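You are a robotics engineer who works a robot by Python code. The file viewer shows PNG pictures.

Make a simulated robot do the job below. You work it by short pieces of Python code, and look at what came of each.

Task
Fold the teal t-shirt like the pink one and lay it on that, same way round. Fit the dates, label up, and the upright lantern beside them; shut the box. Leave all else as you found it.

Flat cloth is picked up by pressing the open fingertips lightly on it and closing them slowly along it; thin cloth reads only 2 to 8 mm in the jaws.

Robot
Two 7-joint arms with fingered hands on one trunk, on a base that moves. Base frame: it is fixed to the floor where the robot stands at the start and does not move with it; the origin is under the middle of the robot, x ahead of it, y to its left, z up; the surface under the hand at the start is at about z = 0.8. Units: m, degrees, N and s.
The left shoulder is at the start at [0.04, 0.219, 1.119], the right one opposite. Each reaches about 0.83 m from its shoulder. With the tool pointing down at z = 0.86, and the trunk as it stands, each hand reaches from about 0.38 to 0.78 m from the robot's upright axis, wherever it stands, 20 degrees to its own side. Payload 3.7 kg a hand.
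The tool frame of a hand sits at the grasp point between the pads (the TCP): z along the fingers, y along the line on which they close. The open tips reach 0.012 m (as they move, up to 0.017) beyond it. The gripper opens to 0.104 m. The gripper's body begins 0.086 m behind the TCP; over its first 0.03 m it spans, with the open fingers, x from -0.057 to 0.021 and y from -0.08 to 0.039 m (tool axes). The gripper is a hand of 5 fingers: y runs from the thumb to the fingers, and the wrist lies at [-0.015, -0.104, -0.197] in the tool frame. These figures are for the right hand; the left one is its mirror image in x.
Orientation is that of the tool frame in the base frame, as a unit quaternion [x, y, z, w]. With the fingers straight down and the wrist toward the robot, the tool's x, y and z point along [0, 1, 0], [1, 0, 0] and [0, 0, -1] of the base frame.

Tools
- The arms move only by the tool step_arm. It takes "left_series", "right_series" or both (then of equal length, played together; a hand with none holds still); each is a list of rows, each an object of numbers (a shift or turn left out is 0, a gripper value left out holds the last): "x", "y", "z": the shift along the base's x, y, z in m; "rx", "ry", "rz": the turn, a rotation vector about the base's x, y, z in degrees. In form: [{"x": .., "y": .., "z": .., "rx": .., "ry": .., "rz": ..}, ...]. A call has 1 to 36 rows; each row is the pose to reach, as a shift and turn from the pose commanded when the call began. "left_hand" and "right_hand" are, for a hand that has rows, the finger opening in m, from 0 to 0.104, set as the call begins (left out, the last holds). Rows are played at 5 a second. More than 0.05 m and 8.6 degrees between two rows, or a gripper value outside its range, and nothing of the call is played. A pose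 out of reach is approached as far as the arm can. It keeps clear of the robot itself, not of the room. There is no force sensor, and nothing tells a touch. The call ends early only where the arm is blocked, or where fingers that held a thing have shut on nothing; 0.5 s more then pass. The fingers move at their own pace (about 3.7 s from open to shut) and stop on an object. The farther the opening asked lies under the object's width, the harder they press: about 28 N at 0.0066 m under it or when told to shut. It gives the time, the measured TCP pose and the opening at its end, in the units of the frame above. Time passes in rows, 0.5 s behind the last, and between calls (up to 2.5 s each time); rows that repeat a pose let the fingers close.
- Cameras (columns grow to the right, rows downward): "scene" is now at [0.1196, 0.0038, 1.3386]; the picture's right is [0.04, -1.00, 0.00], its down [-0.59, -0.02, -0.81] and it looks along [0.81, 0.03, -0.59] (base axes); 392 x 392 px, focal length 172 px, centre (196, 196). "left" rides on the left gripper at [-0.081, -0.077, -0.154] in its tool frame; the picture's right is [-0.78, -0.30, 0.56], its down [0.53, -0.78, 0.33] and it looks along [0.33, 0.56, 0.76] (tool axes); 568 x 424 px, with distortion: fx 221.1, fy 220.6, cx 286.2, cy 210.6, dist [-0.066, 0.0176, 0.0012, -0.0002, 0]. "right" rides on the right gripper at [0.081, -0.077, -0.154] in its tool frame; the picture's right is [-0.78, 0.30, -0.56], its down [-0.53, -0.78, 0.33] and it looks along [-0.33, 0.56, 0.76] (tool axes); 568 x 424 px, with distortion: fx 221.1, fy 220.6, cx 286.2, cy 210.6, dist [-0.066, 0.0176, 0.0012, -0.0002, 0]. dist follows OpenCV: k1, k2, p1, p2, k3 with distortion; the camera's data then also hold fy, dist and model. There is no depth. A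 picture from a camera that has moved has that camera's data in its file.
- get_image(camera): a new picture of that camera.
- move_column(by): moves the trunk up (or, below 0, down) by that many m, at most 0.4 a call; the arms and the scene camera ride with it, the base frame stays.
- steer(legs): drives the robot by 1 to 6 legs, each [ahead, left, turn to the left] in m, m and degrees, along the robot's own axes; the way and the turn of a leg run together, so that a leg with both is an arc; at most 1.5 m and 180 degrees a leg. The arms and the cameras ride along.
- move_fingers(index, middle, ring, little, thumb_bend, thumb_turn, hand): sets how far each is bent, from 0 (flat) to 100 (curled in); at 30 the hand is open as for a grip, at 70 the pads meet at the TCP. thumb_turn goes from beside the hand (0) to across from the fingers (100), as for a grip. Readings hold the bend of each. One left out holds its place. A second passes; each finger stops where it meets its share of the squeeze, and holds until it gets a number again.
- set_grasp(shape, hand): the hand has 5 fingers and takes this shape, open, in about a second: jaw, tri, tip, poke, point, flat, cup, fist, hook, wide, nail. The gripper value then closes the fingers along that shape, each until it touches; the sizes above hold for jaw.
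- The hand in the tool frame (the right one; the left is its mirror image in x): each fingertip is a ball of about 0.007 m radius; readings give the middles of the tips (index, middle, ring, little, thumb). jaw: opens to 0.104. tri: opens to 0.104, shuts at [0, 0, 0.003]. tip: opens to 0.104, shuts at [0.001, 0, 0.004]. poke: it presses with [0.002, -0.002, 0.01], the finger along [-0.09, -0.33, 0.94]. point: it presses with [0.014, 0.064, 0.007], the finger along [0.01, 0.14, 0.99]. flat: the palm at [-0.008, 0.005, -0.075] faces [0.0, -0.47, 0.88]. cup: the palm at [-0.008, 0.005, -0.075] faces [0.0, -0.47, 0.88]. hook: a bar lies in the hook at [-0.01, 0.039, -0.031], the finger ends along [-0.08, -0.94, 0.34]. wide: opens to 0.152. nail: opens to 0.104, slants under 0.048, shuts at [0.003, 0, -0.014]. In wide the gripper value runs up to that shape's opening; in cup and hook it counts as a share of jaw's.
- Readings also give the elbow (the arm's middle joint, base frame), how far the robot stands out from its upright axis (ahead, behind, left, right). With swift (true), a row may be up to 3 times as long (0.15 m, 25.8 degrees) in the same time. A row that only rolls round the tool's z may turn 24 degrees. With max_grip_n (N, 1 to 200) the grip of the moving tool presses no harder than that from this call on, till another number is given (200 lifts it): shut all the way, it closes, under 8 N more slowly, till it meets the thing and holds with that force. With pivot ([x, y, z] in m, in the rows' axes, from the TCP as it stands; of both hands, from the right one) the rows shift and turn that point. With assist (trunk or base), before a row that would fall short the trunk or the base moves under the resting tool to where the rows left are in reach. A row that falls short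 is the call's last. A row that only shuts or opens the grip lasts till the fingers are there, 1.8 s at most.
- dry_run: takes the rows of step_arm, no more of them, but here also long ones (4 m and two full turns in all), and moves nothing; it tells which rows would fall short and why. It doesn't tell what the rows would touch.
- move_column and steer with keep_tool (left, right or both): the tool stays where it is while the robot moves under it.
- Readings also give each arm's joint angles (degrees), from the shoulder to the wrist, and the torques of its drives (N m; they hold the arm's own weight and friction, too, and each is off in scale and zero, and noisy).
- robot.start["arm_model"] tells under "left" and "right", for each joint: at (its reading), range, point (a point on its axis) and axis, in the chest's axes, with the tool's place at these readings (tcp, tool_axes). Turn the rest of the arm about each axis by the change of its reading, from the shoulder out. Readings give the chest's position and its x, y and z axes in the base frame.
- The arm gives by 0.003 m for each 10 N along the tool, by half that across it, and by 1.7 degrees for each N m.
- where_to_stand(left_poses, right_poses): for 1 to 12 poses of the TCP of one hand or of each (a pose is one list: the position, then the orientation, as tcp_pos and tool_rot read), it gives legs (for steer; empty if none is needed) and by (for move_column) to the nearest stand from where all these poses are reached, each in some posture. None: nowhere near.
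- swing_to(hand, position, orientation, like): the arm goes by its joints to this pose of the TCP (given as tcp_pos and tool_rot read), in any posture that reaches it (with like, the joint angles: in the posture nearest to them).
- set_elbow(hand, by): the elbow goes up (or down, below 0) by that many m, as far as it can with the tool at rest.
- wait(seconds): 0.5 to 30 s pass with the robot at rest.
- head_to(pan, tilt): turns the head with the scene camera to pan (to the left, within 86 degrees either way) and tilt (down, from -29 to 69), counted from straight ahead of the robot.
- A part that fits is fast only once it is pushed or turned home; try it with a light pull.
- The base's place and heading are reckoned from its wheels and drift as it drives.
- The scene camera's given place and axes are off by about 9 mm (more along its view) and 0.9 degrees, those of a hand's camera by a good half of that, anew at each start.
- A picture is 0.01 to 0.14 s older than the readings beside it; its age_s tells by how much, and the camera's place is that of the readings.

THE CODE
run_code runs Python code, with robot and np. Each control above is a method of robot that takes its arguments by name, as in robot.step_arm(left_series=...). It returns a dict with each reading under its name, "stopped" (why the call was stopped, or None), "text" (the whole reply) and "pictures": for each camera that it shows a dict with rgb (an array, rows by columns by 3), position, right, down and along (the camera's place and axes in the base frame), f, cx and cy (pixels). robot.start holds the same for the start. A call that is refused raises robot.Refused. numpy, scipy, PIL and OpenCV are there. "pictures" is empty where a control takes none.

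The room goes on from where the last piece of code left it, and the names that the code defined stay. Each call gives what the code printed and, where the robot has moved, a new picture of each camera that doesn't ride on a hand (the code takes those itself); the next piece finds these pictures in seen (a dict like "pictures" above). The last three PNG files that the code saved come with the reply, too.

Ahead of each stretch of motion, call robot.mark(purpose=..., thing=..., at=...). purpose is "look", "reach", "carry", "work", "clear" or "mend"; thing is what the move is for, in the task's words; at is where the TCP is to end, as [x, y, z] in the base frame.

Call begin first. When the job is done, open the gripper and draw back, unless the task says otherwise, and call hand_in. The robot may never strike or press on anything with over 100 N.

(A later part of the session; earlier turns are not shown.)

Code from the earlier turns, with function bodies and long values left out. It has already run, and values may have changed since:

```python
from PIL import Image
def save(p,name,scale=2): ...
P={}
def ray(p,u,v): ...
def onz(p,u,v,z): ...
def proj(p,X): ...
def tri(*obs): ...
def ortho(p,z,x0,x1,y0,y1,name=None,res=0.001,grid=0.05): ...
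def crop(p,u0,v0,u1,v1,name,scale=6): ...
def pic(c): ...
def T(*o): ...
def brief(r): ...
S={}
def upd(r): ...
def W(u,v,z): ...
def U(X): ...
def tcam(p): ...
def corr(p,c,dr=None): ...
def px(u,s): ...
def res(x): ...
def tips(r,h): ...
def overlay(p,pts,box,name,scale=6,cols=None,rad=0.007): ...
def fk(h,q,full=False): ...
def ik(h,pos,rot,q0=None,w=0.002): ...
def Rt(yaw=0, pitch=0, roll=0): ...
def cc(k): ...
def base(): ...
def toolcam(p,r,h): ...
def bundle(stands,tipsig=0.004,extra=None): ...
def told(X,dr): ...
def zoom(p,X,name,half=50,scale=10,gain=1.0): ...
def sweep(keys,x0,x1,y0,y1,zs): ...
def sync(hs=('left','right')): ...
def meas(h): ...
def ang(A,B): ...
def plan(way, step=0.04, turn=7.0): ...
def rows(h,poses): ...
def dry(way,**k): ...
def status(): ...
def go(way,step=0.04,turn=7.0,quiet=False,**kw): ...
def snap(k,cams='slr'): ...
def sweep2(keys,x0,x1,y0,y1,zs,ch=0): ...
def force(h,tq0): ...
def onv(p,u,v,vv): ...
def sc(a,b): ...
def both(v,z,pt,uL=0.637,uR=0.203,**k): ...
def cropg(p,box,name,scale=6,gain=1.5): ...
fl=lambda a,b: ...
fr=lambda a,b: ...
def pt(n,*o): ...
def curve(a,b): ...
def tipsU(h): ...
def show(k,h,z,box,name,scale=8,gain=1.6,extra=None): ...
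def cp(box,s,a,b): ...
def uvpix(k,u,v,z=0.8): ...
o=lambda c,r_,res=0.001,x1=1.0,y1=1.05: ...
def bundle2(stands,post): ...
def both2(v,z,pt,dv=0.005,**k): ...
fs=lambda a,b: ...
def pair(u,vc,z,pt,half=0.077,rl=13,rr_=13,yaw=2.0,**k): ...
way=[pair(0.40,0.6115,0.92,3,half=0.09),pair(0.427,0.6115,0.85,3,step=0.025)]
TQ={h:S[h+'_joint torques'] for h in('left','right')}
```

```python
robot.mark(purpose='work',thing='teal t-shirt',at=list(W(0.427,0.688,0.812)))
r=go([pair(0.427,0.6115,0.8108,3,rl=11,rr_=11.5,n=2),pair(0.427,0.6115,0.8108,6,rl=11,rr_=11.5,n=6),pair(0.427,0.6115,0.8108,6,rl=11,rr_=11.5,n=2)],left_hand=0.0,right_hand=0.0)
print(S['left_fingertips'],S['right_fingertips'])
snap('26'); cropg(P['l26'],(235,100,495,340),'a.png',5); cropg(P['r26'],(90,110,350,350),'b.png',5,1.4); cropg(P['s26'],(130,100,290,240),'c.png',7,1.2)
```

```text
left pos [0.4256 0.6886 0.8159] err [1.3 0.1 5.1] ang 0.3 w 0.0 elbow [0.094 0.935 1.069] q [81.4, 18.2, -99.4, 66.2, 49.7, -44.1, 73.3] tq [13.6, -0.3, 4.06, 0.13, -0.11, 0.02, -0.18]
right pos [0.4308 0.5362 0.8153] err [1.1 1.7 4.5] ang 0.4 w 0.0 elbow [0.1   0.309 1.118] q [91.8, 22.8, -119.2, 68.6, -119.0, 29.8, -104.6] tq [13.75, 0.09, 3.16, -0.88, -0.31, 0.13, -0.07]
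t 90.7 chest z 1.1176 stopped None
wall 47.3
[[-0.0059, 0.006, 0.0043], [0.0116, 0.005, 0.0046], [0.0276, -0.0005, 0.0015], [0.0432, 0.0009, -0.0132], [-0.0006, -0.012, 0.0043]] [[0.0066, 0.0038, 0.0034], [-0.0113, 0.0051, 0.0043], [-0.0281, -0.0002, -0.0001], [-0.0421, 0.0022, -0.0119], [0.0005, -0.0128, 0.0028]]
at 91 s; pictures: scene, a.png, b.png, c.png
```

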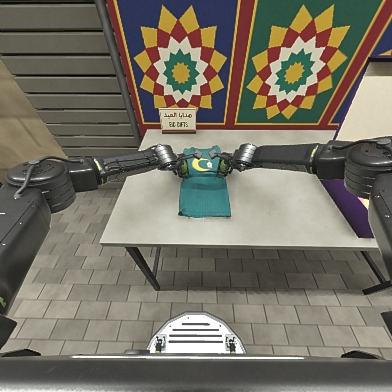

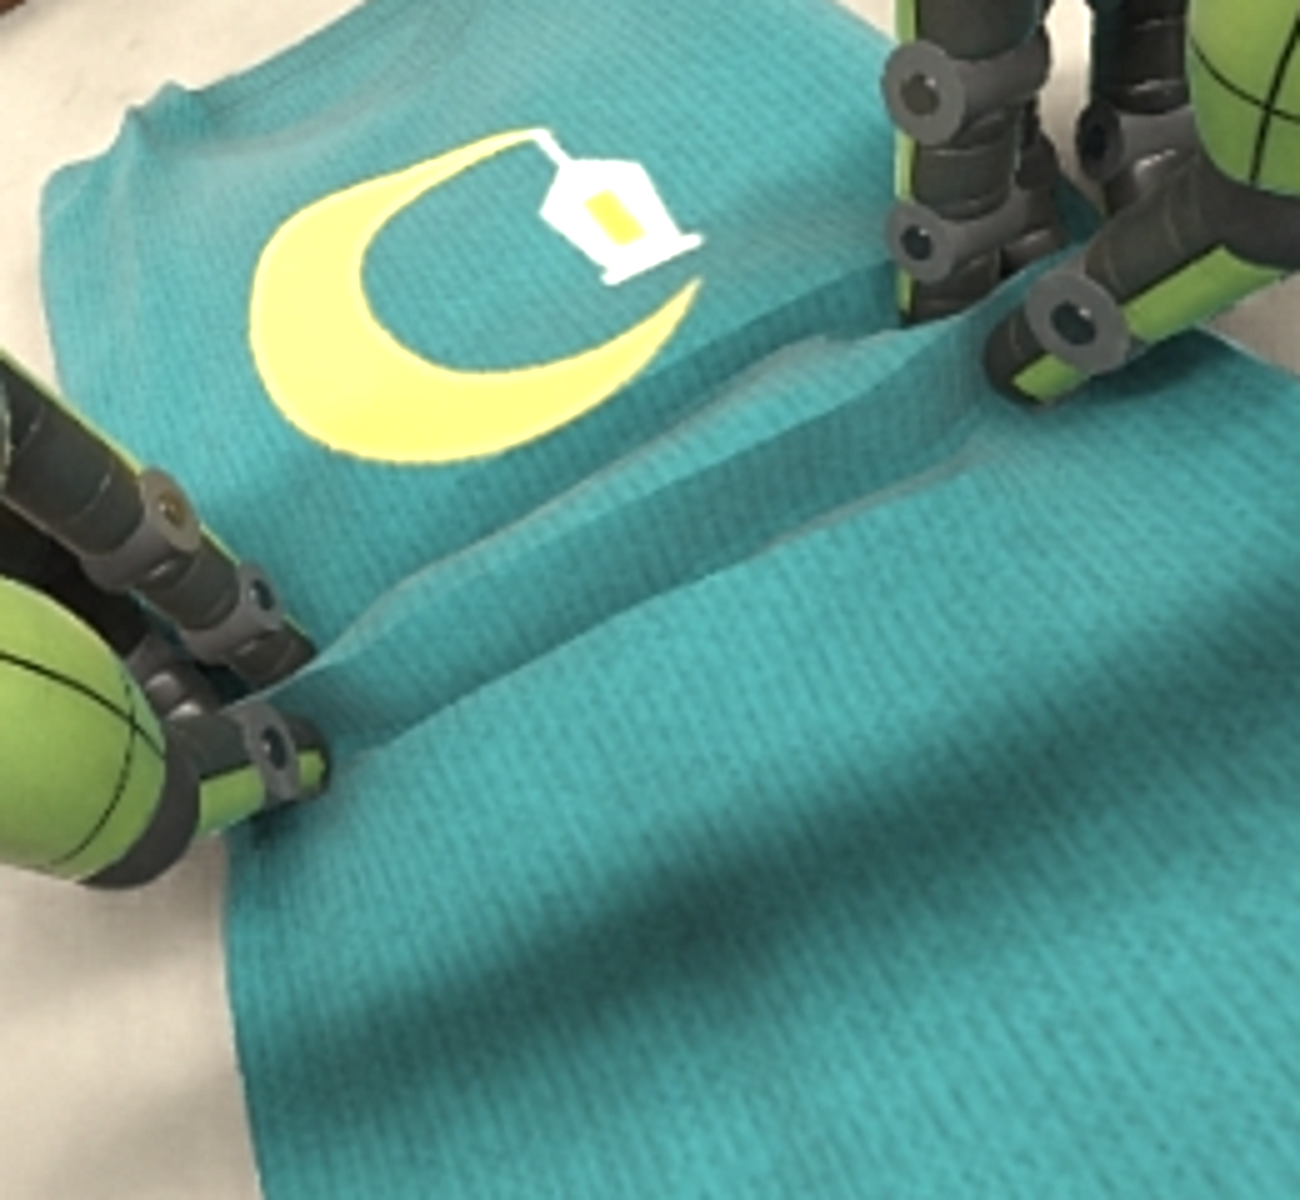

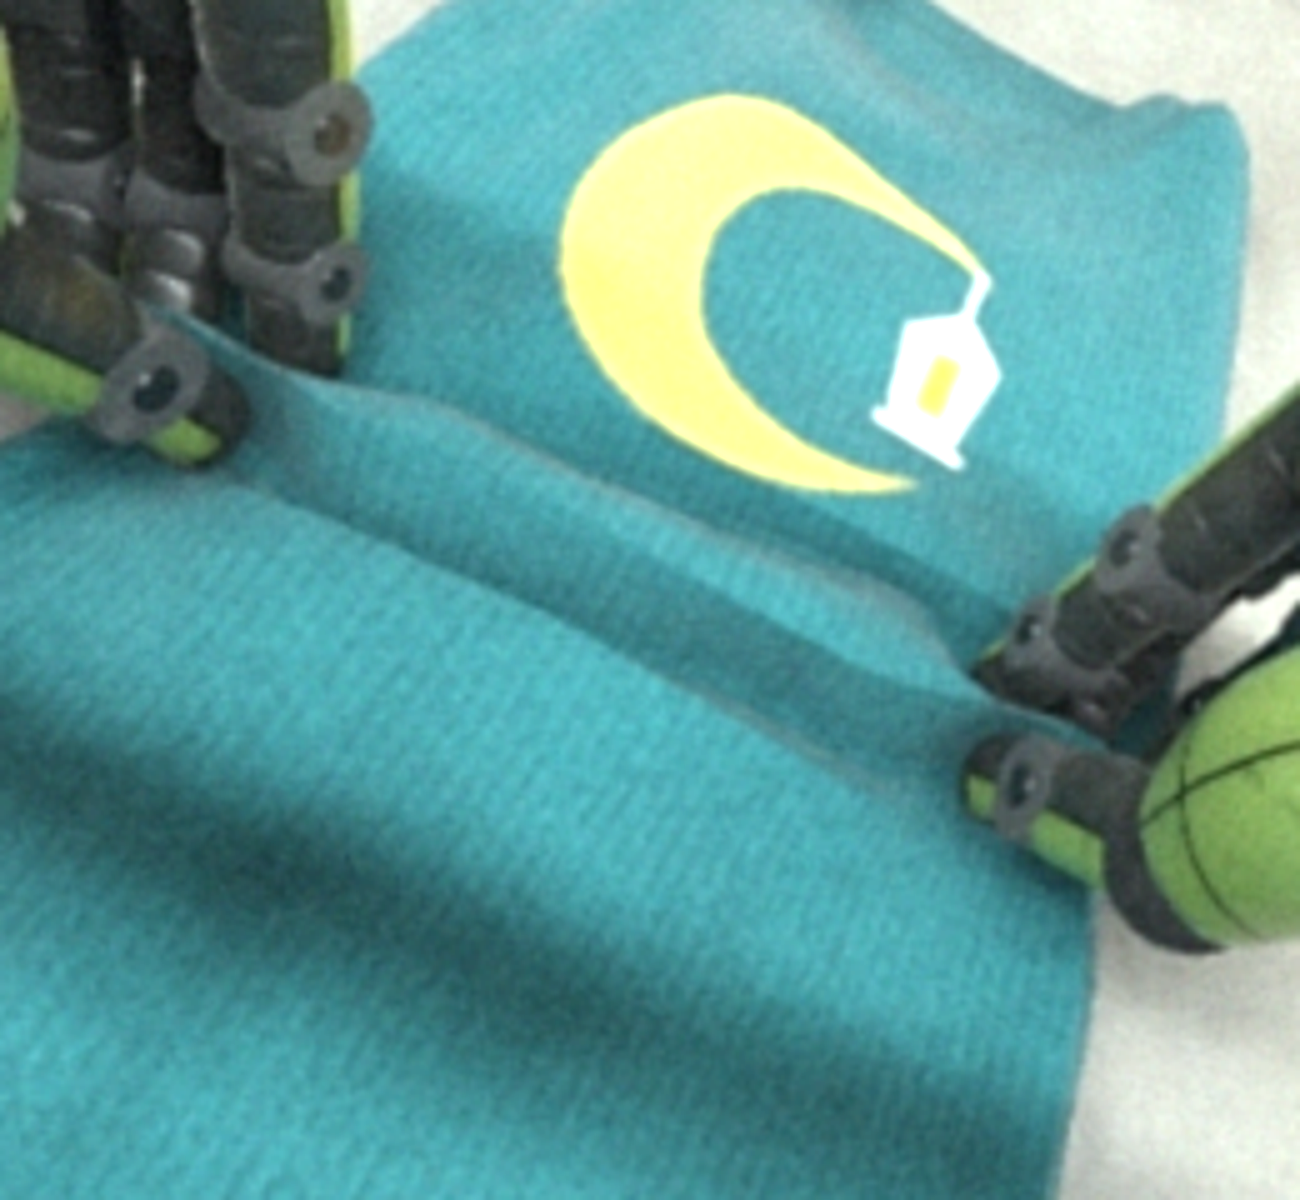

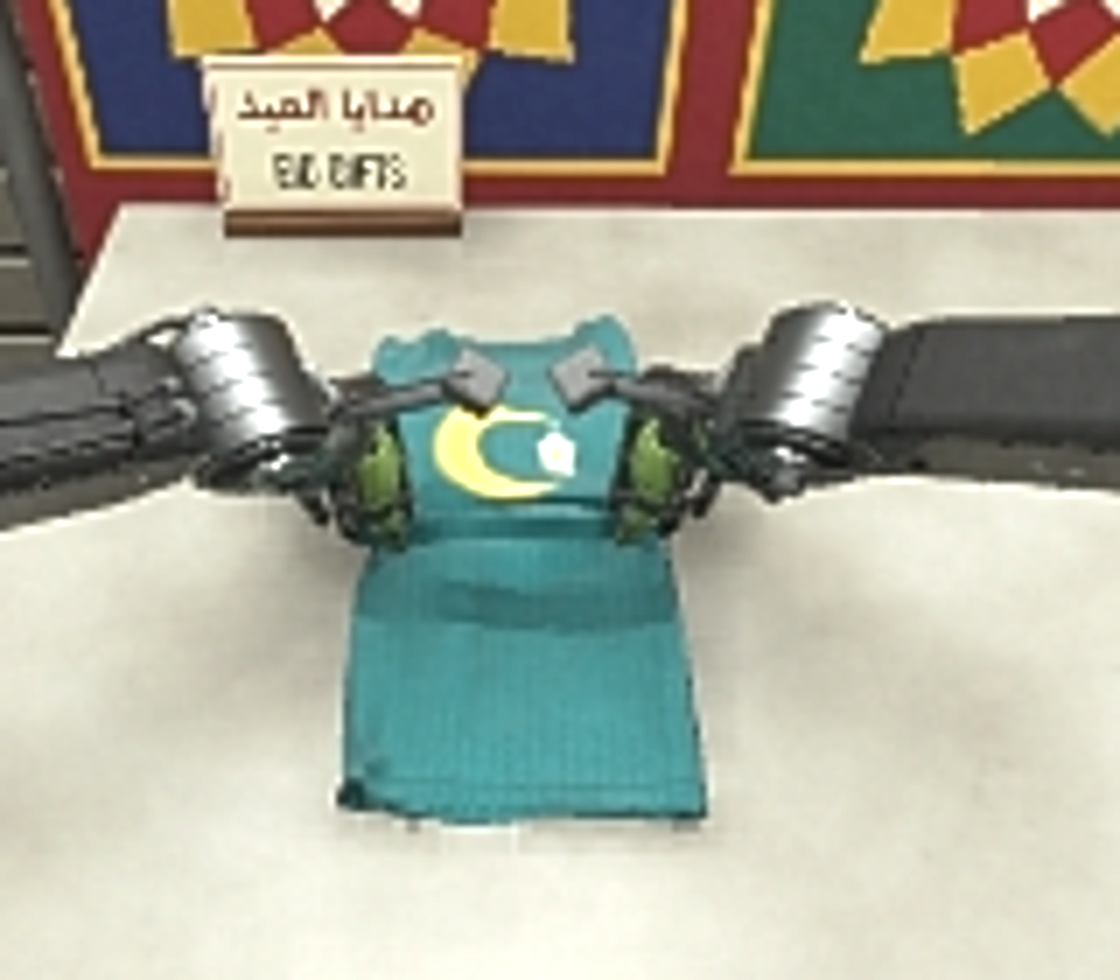

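```python
robot.mark(purpose='work',thing='teal t-shirt',at=list(W(0.42,0.688,1.13)))
r=go([pair(0.427,0.6115,0.835,6,rl=11,rr_=11.5,step=0.012),pair(0.42,0.6115,1.135,2,rl=11,rr_=11.5,half=0.0775,step=0.022)])
print(S['left_fingertips'],S['right_fingertips'])
snap('27'); save(P['l27'],'a.png'); save(P['r27'],'b.png'); cropg(P['s27'],(130,40,290,220),'c.png',6,1.5)
```

```text
left pos [0.4169 0.6898 1.1344] err [-0.4  0.8 -0.6] ang 0.4 w 0.0 elbow [0.083 0.912 1.228] q [110.1, 14.1, -85.9, 55.6, 80.5, -73.1, 48.2] tq [17.85, 0.2, 5.43, -1.02, -0.34, 0.86, -0.08]
right pos [0.4227 0.5352 1.1356] err [0.  1.1 0.6] ang 0.4 w 0.0 elbow [0.069 0.32  1.261] q [118.9, 21.0, -105.2, 58.1, -80.1, 62.4, -138.9] tq [17.06, -0.46, 4.96, -2.81, -0.29, -0.88, 0.02]
t 95.6 chest z 1.1184 stopped None
wall 88.4
[[-0.0053, 0.0072, 0.005], [0.0136, 0.0033, 0.0028], [0.0276, -0.0005, 0.0015], [0.0432, 0.0009, -0.0132], [-0.0017, -0.0098, 0.0039]] [[0.008, 0.0045, 0.0047], [-0.0079, 0.0051, 0.0038], [-0.0276, -0.0012, 0.0011], [-0.0421, 0.0022, -0.0119], [0.0023, -0.0104, 0.0031]]
at 97 s; pictures: scene, a.png, b.png, c.png
```

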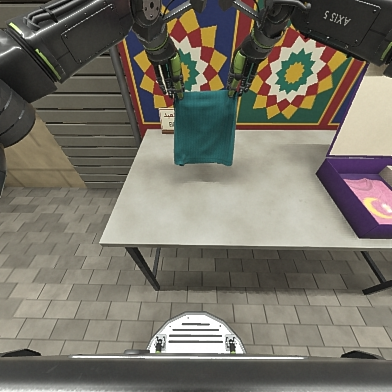

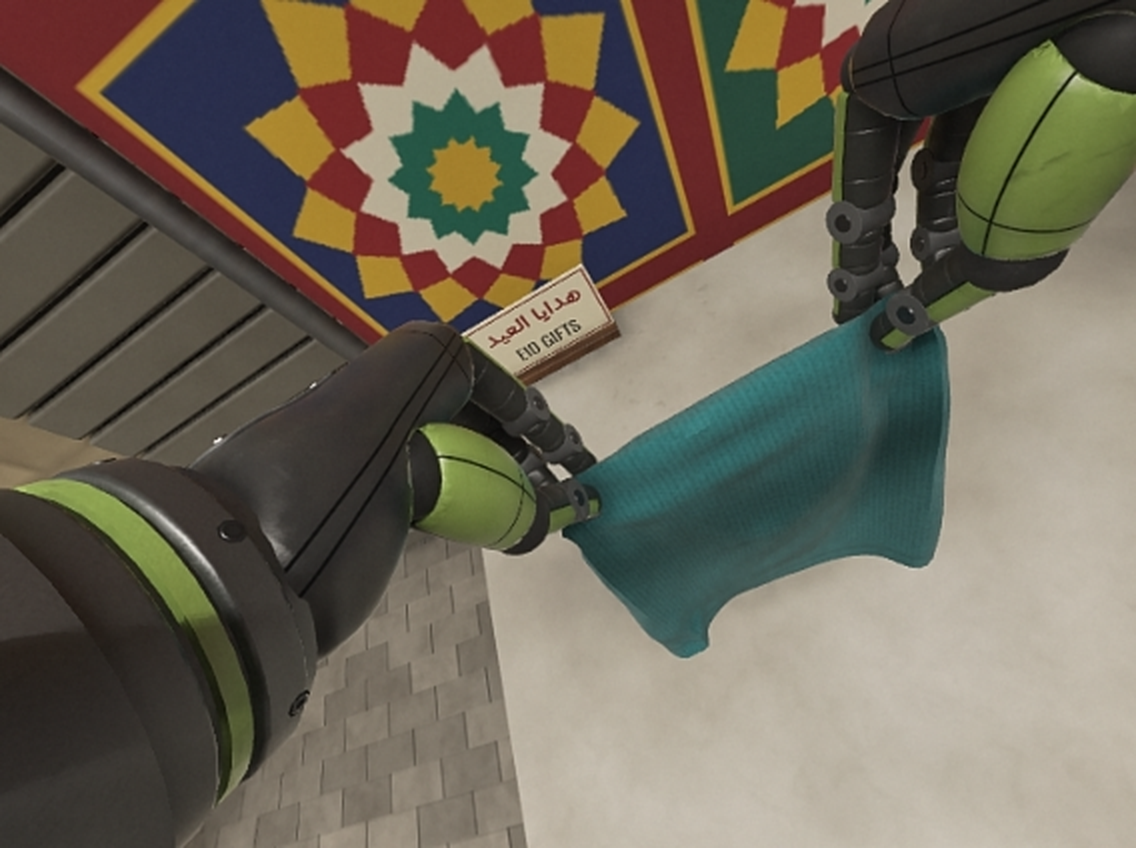

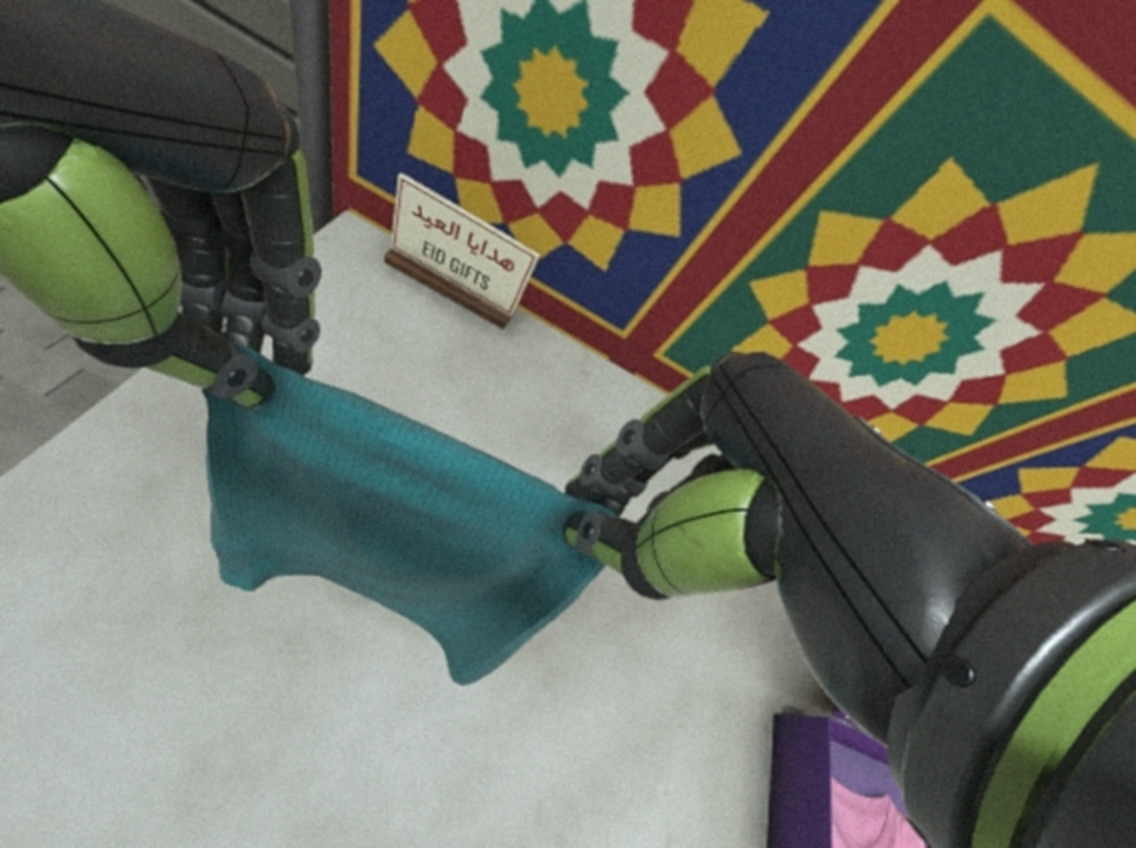

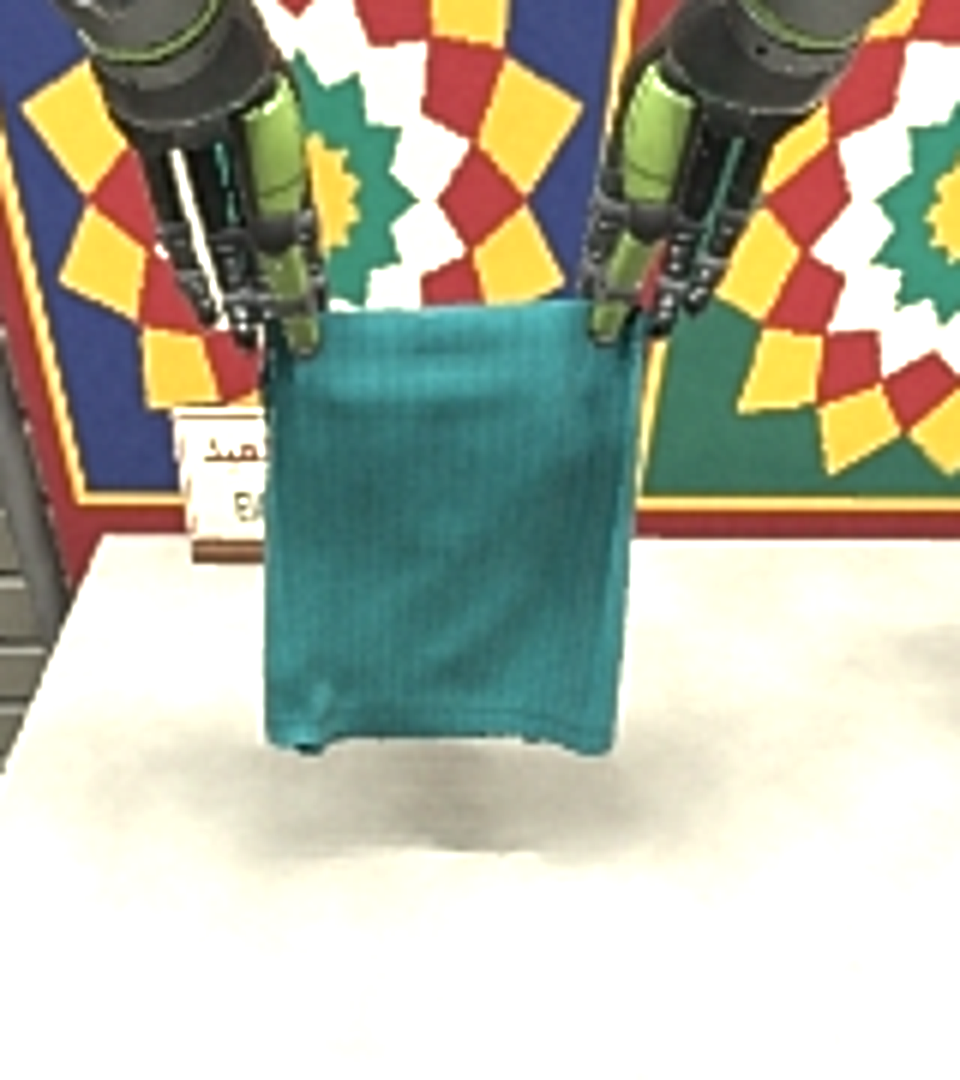

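```python
s=cc('s27');l=cc('l27');rr=cc('r27')
fs=lambda a,b:(s,*cp((130,40),6,a,b))
pt('hem R',fs(603,755),(l,925/2,567/2),(rr,462/2,684/2))
pt('hem L',fs(275,745),(l,684/2,657/2),(rr,225/2,581/2))
pt('hem L2',fs(312,752),(l,706/2,648/2),(rr,250/2,590/2))
print(curve([(l,800/2,570/2),(l,760/2,586/2),(l,840/2,559/2)],[fs(340,738),fs(440,735),fs(545,740)]))
print(curve([(rr,380/2,597/2),(rr,320/2,576/2)],[fs(340,738),fs(440,735),fs(545,740)]))
cropg(P['l27'],(270,130,500,350),'a.png',5,1.7); cropg(P['r27'],(90,160,320,360),'b.png',5,1.5)
```

```text
hem R [0.3516 0.522  0.9269] [0.005, 0.0071, 0.0026]
hem L [0.3499 0.7064 0.9329] [0.004, 0.0034, 0.0069]
hem L2 [0.3513 0.6883 0.9279] [0.0008, 0.004, 0.0047]
[([0.382, 0.604, 0.918], 0.0003), ([0.382, 0.636, 0.917], 0.0002), ([0.379, 0.573, 0.919], 0.0005)]
[([0.381, 0.604, 0.919], 0.0001), ([0.377, 0.651, 0.921], 0.0002)]
at 97 s; pictures: a.png, b.png
```

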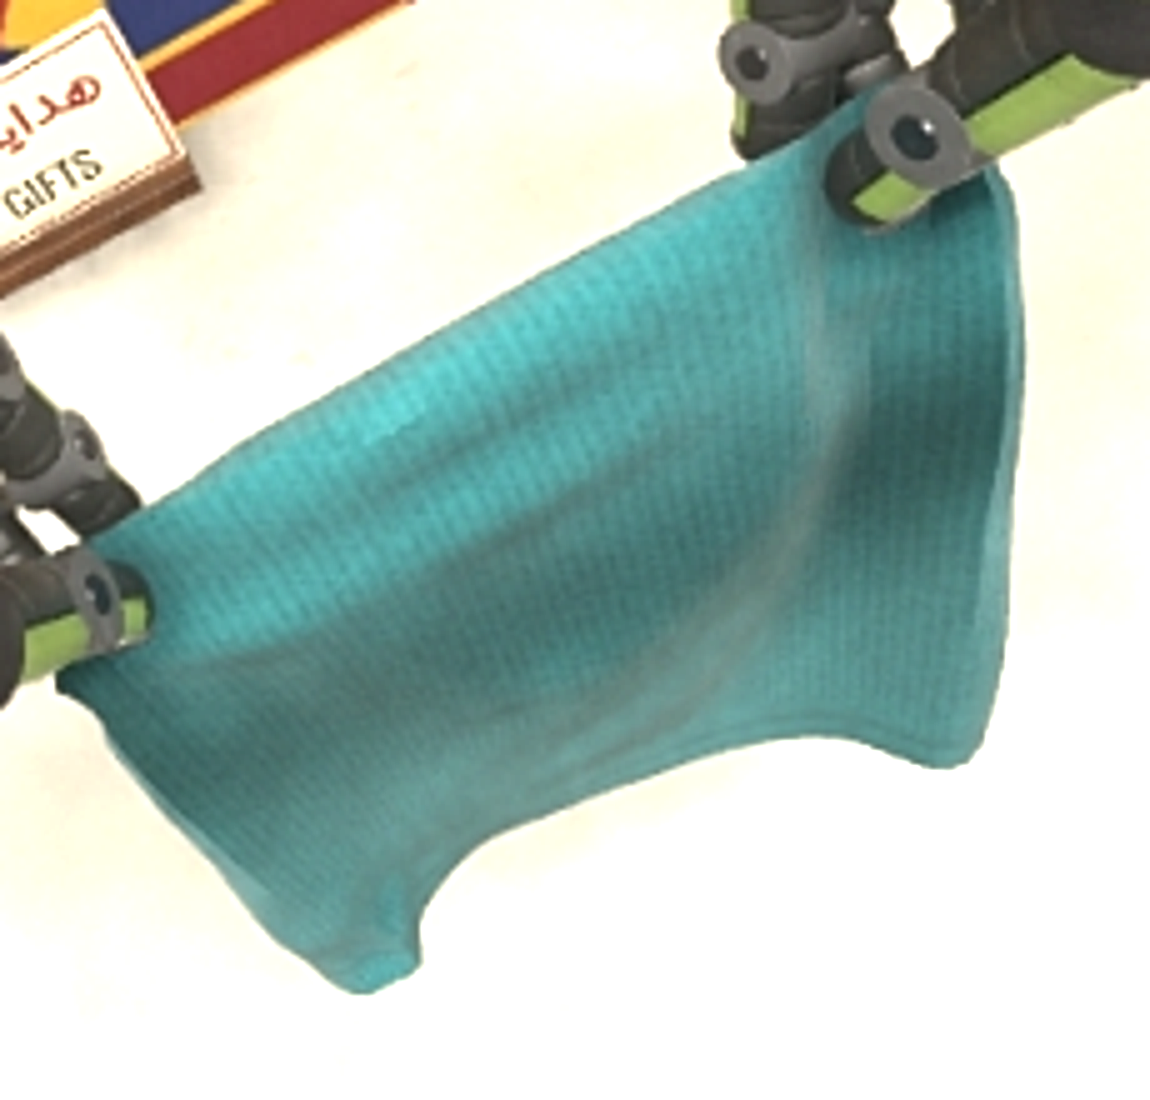

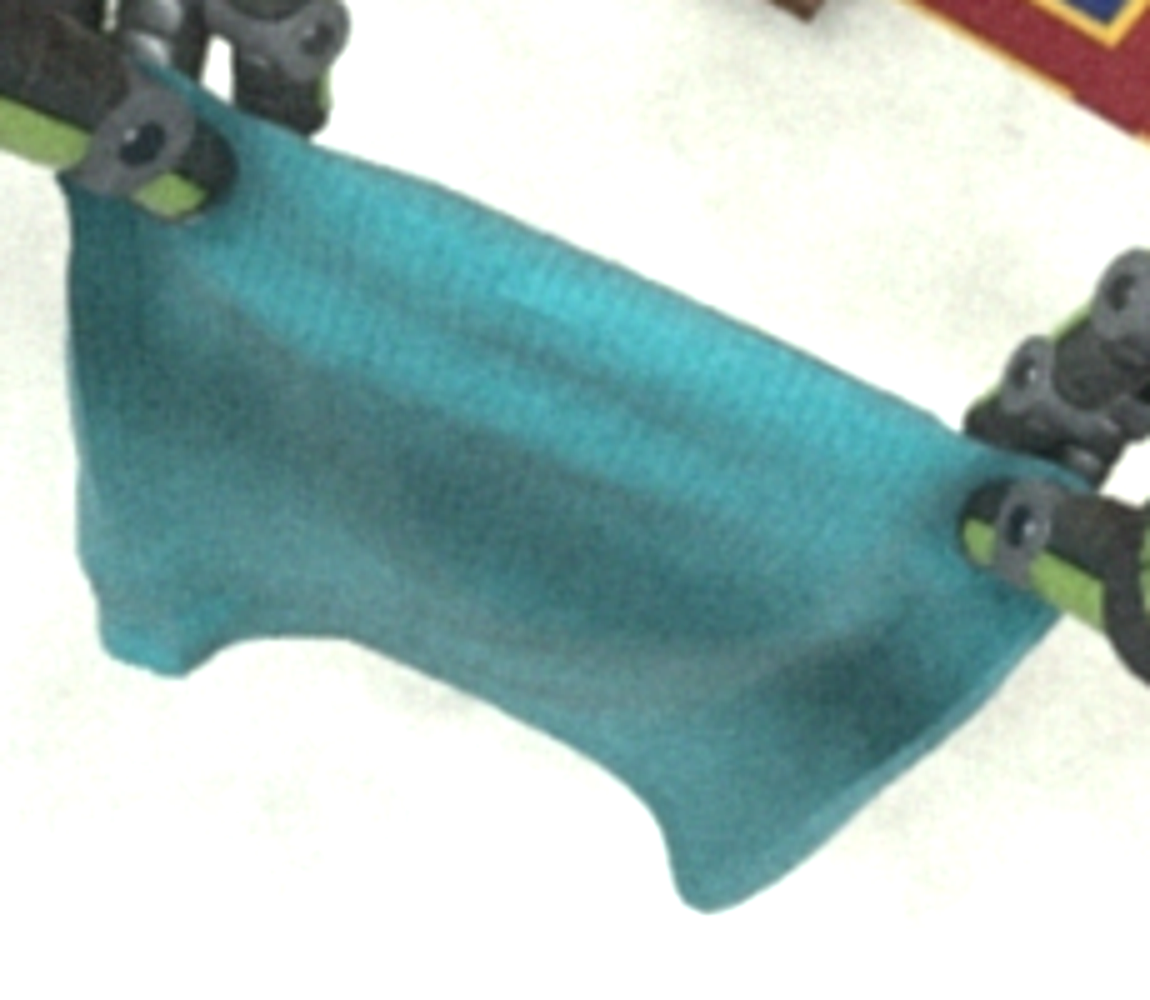

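```python
s=cc('s27')
print('box FLb',U(onz(s,1076/3,712/3,0.8)),'BLb',U(onz(s,948/3,521/3,0.8)))
robot.mark(purpose='carry',thing='teal t-shirt',at=list(W(0.33,0.04,1.15)))
r=go([pair(0.33,0.622,1.155,12,rl=11,rr_=11.5,half=0.0775,yaw=1.0,step=0.015)],quiet=True)
r=upd(robot.steer(legs=[[0,-0.655,0]])); print(r['stopped'],base()); sync(); status()
print(S['left_fingertips'],S['right_fingertips'])
snap('28'); save(P['l28'],'a.png'); save(P['r28'],'b.png'); save(P['s28'],'c.png',3)
```

```text
box FLb [0.14838783 0.10299913 0.8       ] BLb [0.46310936 0.10306056 0.8       ]
None [-0.23215652 -0.01316365  1.2       ]
left pos [0.3431 0.0625 1.1555] err [0. 0. 0.] ang 0.0 w 0.0 elbow [0.058 0.354 1.24 ] q [114.9, 30.3, -86.3, 92.2, 72.5, -74.5, 68.5] tq [15.41, -1.72, 6.85, -2.28, -0.7, 0.74, -0.05]
right pos [ 0.3471 -0.0927  1.1555] err [0. 0. 0.] ang 0.0 w 0.0 elbow [ 0.029 -0.387  1.296] q [131.5, 33.7, -110.0, 94.4, -94.7, 57.8, -111.3] tq [14.01, -1.13, 5.8, -3.19, -0.69, -0.7, 0.02]
t 103.5 chest z 1.1189 stopped None
[[-0.0061, 0.0078, 0.0047], [0.0136, 0.0033, 0.0028], [0.0276, -0.0005, 0.0015], [0.0432, 0.0009, -0.0132], [-0.002, -0.0094, 0.0029]] [[0.008, 0.0045, 0.0047], [-0.0076, 0.0047, 0.005], [-0.0276, -0.0012, 0.0011], [-0.0421, 0.0022, -0.0119], [0.0023, -0.0104, 0.0031]]
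at 105 s; pictures: scene, a.png, b.png, c.png
```

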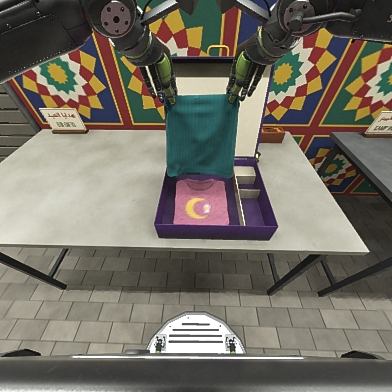

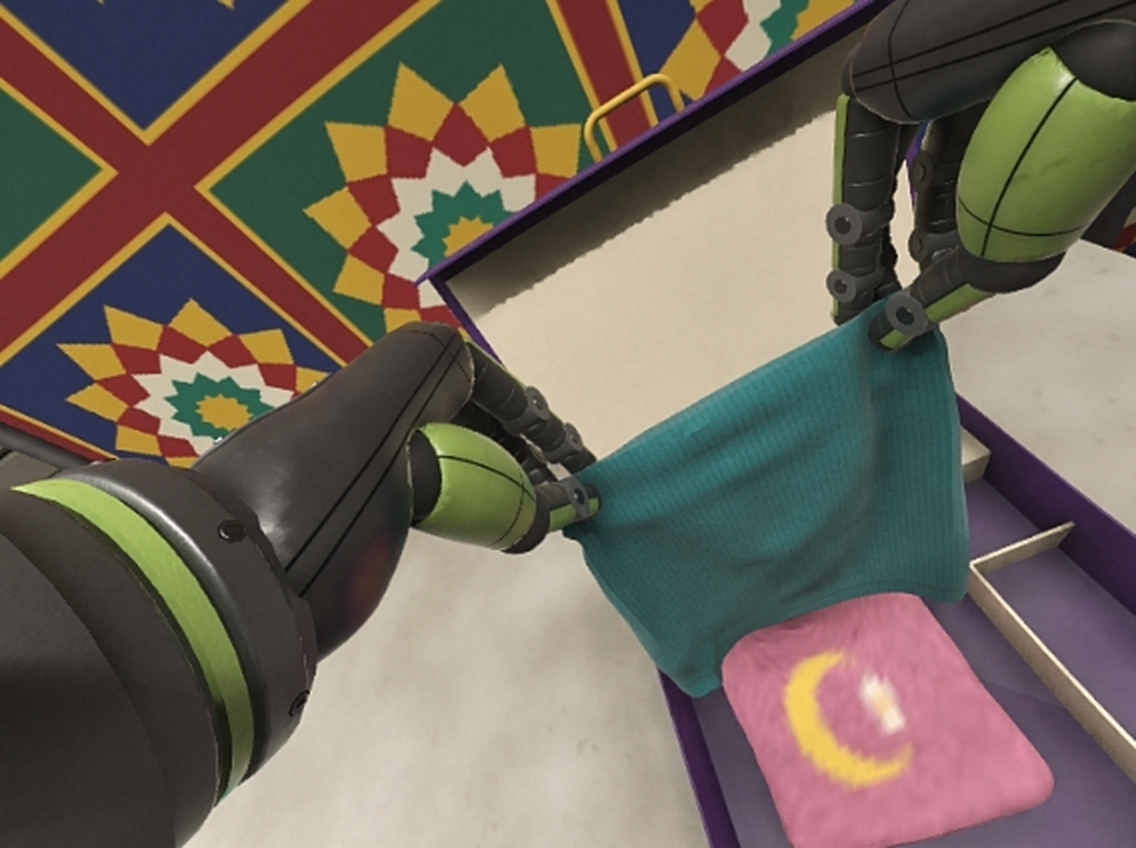

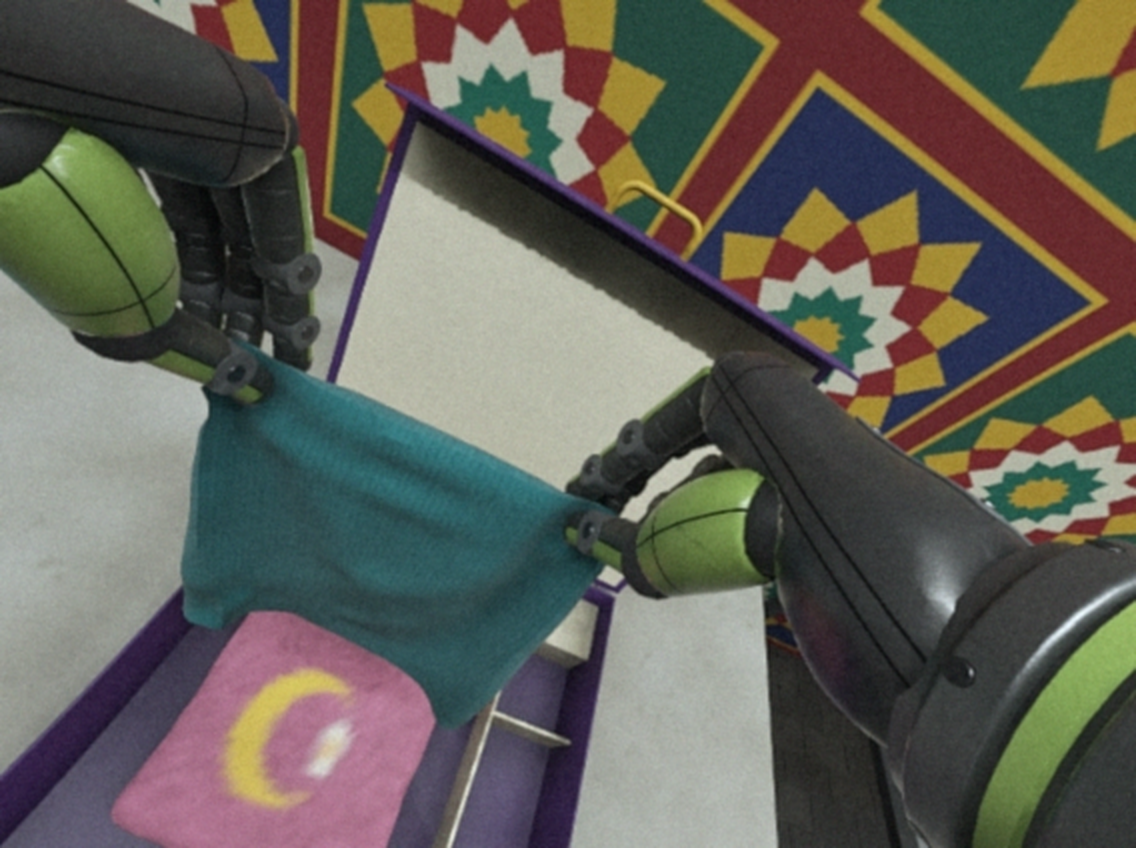

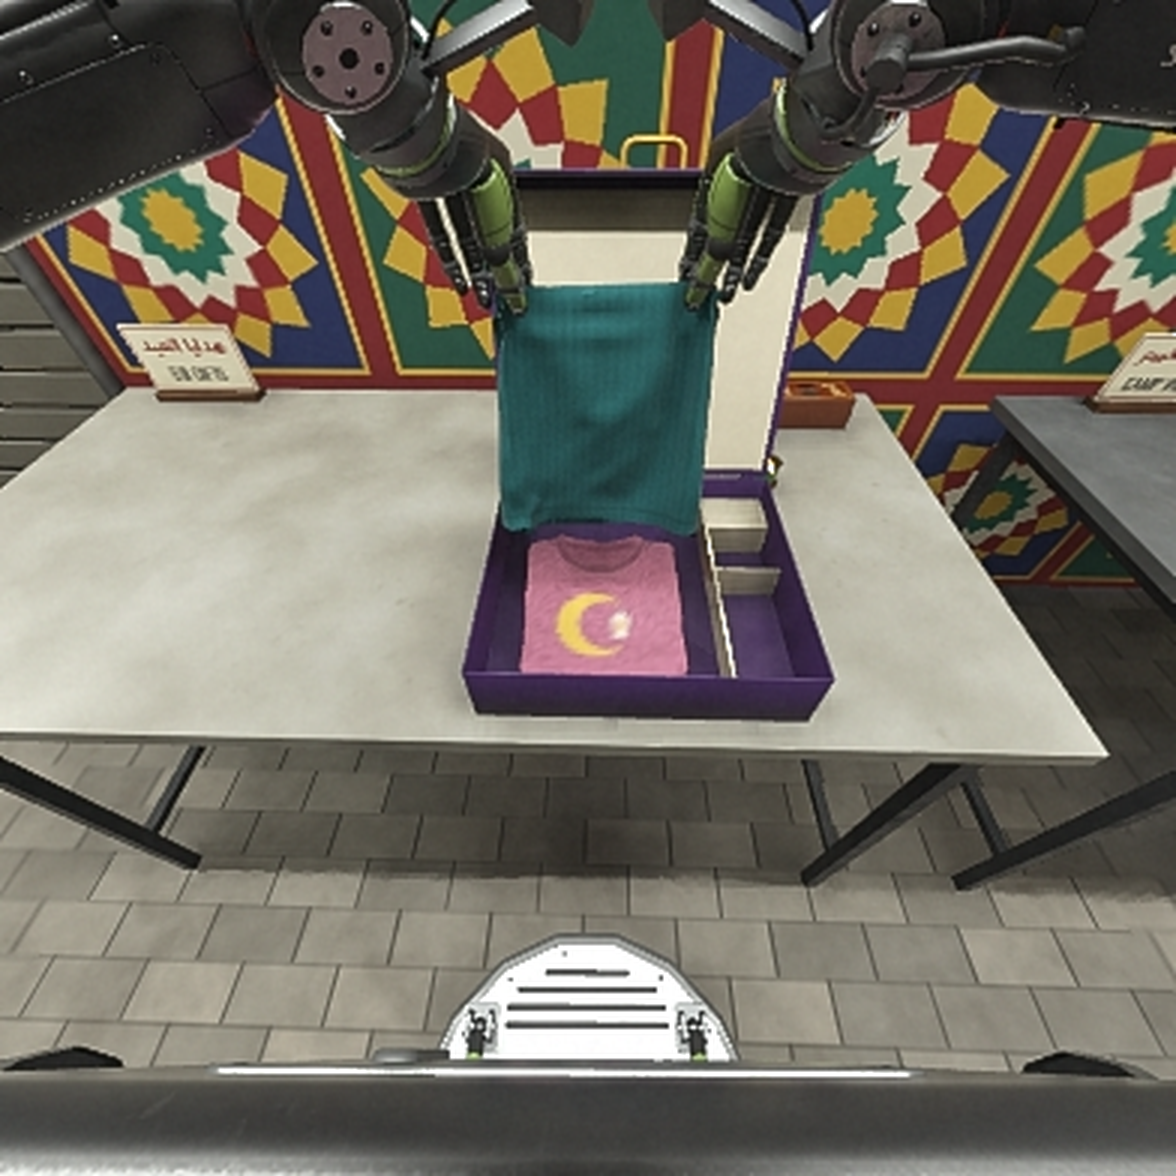

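```python
s=cc('s28');l=cc('l28');rr=cc('r28')
pt('hem R',(s,690/3,535/3),(l,955/2,602/2),(rr,449/2,727/2))
pt('hem L',(s,507/3,527/3),(l,697/2,697/2),(rr,188/2,620/2))
print(curve([(l,810/2,607/2),(l,780/2,622/2)],[(s,550/3,524/3),(s,600/3,521/3),(s,660/3,524/3)]))
pt('cross',(s,716/3,568/3),(l,971/2,567/2),(rr,493/2,712/2))
pt('crossR',(s,781/3,568/3),(l,1074/2,523/2),(rr,570/2,742/2))
for n,a,b in [('FL',463,672),('FR',835,679),('BR',768,483)]: print(n,U(onz(s,a/3,b/3,0.886)).round(4))
pt('lidL',(l,415/2,283/2),(rr,386/2,85/2)); pt('lidR',(rr,860/2,381/2),(s,829/3,172/3))
pt('hL',(l,600/2,161/2),(rr,617/2,212/2),(s,627/3,171/3)); pt('hR',(l,682/2,109/2),(rr,688/2,259/2),(s,683/3,171/3))
ims=[ortho(tcam(cc(k)),0.82,0.12,0.5,-0.28,0.13,res=0.0008) for k in ['s28','l28','r28']]
Image.fromarray(np.hstack([np.asarray(i) for i in ims])).save('c.png')
```

```text
hem R [ 0.2851 -0.1077  0.94  ] [0.0047, 0.0074, 0.0036]
hem L [0.2819 0.0773 0.9503] [0.0029, 0.0038, 0.0063]
[([0.319, -0.019, 0.93], 0.0002), ([0.317, 0.006, 0.929], 0.0002)]
cross [ 0.3197 -0.1571  0.8558] [0.0026, 0.0053, 0.0033]
crossR [ 0.3214 -0.2372  0.8566] [0.0014, 0.0045, 0.0038]
FL [0.1454 0.1122 0.886 ]
FR [ 0.1472 -0.2435  0.886 ]
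BR [ 0.4528 -0.2418  0.886 ]
lidL [0.5337 0.1253 1.2002] [0.0029, 0.0029]
lidR [ 0.483  -0.2218  1.2137] [0.0027, 0.0027]
hL [ 0.5673 -0.037   1.195 ] [0.0057, 0.0048, 0.0033]
hR [ 0.5512 -0.0964  1.1993] [0.0039, 0.0055, 0.0019]
at 105 s; pictures: c.png
```

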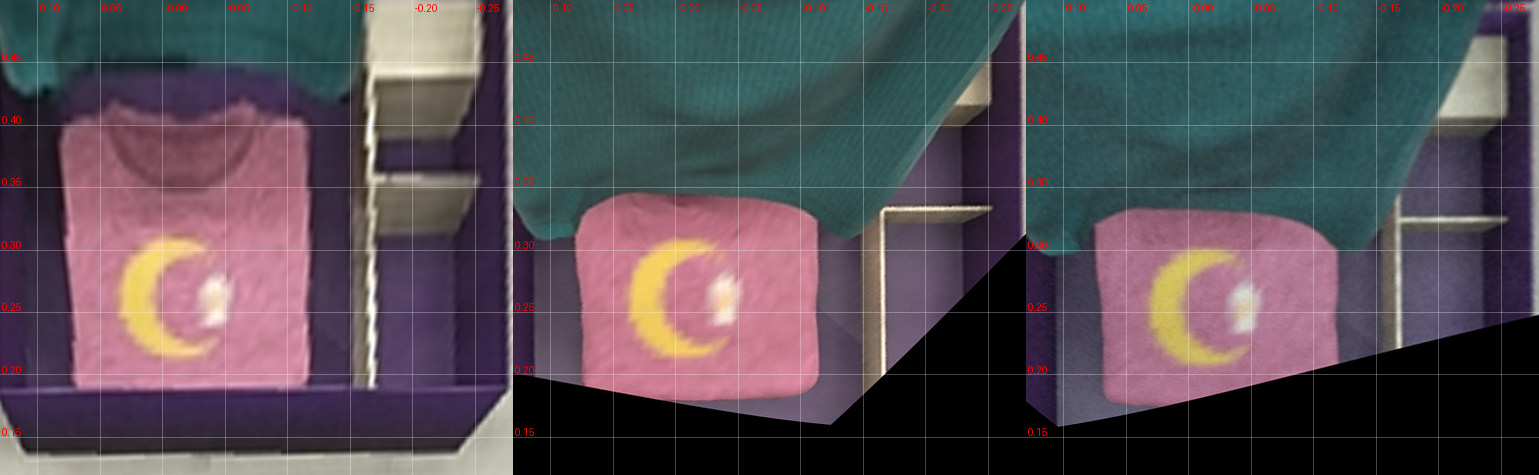

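```python
def pb(u,z,pt,**k):
    k.setdefault('rl',11); k.setdefault('rr_',11.5); k.setdefault('half',0.0775)
    return pair(u,k.pop('vc',-0.019),z,pt,yaw=0.4,**k)
w1=[pb(0.43,1.14,30,step=0.015),pb(0.45,1.06,33,step=0.015)]
w2=[pb(0.45,1.035,33),pb(0.36,1.012,33)]
w3=[pb(0.29,0.965,25),pb(0.225,0.9,10),pb(0.19,0.85,-5,rl=6,rr_=17)]
d=dry(w1+w2+w3)
```

```text
25 rows: every row is in reach
left fingertips at the last pose, as now bent (base frame): [[0.187, 0.082, 0.844], [0.178, 0.101, 0.844], [0.173, 0.114, 0.845], [0.172, 0.131, 0.857], [0.169, 0.083, 0.847]]
right fingertips at the last pose, as now bent (base frame): [[0.208, -0.055, 0.847], [0.21, -0.07, 0.842], [0.208, -0.092, 0.842], [0.214, -0.108, 0.849], [0.194, -0.064, 0.848]]
at 105 s; pictures: scene
```

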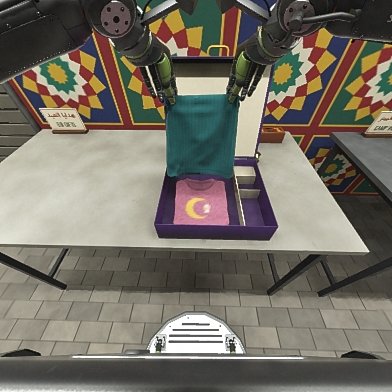

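```python
robot.mark(purpose='carry',thing='teal t-shirt',at=list(W(0.19,0.058,0.85)))
r=go(w1)
print(S['left_fingertips'],S['right_fingertips'])
snap('29'); save(P['l29'],'a.png'); save(P['r29'],'b.png'); cropg(P['s29'],(130,80,300,250),'c.png',6,1.4)
```

```text
left pos [0.4503 0.0568 1.0591] err [ 0.9 -1.7 -0.9] ang 0.2 w 0.0 elbow [0.087 0.347 1.159] q [98.3, 28.8, -93.4, 89.0, 32.3, -52.7, 83.4] tq [16.54, -1.23, 7.55, -1.2, -0.91, 0.59, -0.06]
right pos [ 0.4511 -0.0977  1.0593] err [ 0.5 -1.2 -0.7] ang 0.3 w 0.0 elbow [ 0.079 -0.38   1.218] q [112.6, 32.3, -114.2, 92.6, -146.1, 44.3, -81.9] tq [16.29, -0.74, 6.71, -1.91, -0.88, -0.07, 0.04]
t 108.1 chest z 1.1183 stopped None
wall 79.3
[[-0.0067, 0.0092, 0.0061], [0.0076, 0.0033, 0.0049], [0.0276, -0.0005, 0.0015], [0.0432, 0.0009, -0.0132], [-0.0052, -0.007, 0.0023]] [[0.008, 0.0045, 0.0047], [-0.0076, 0.0047, 0.005], [-0.0276, -0.0012, 0.0011], [-0.0421, 0.0022, -0.0119], [0.0023, -0.0104, 0.0031]]
at 109 s; pictures: scene, a.png, b.png, c.png
```

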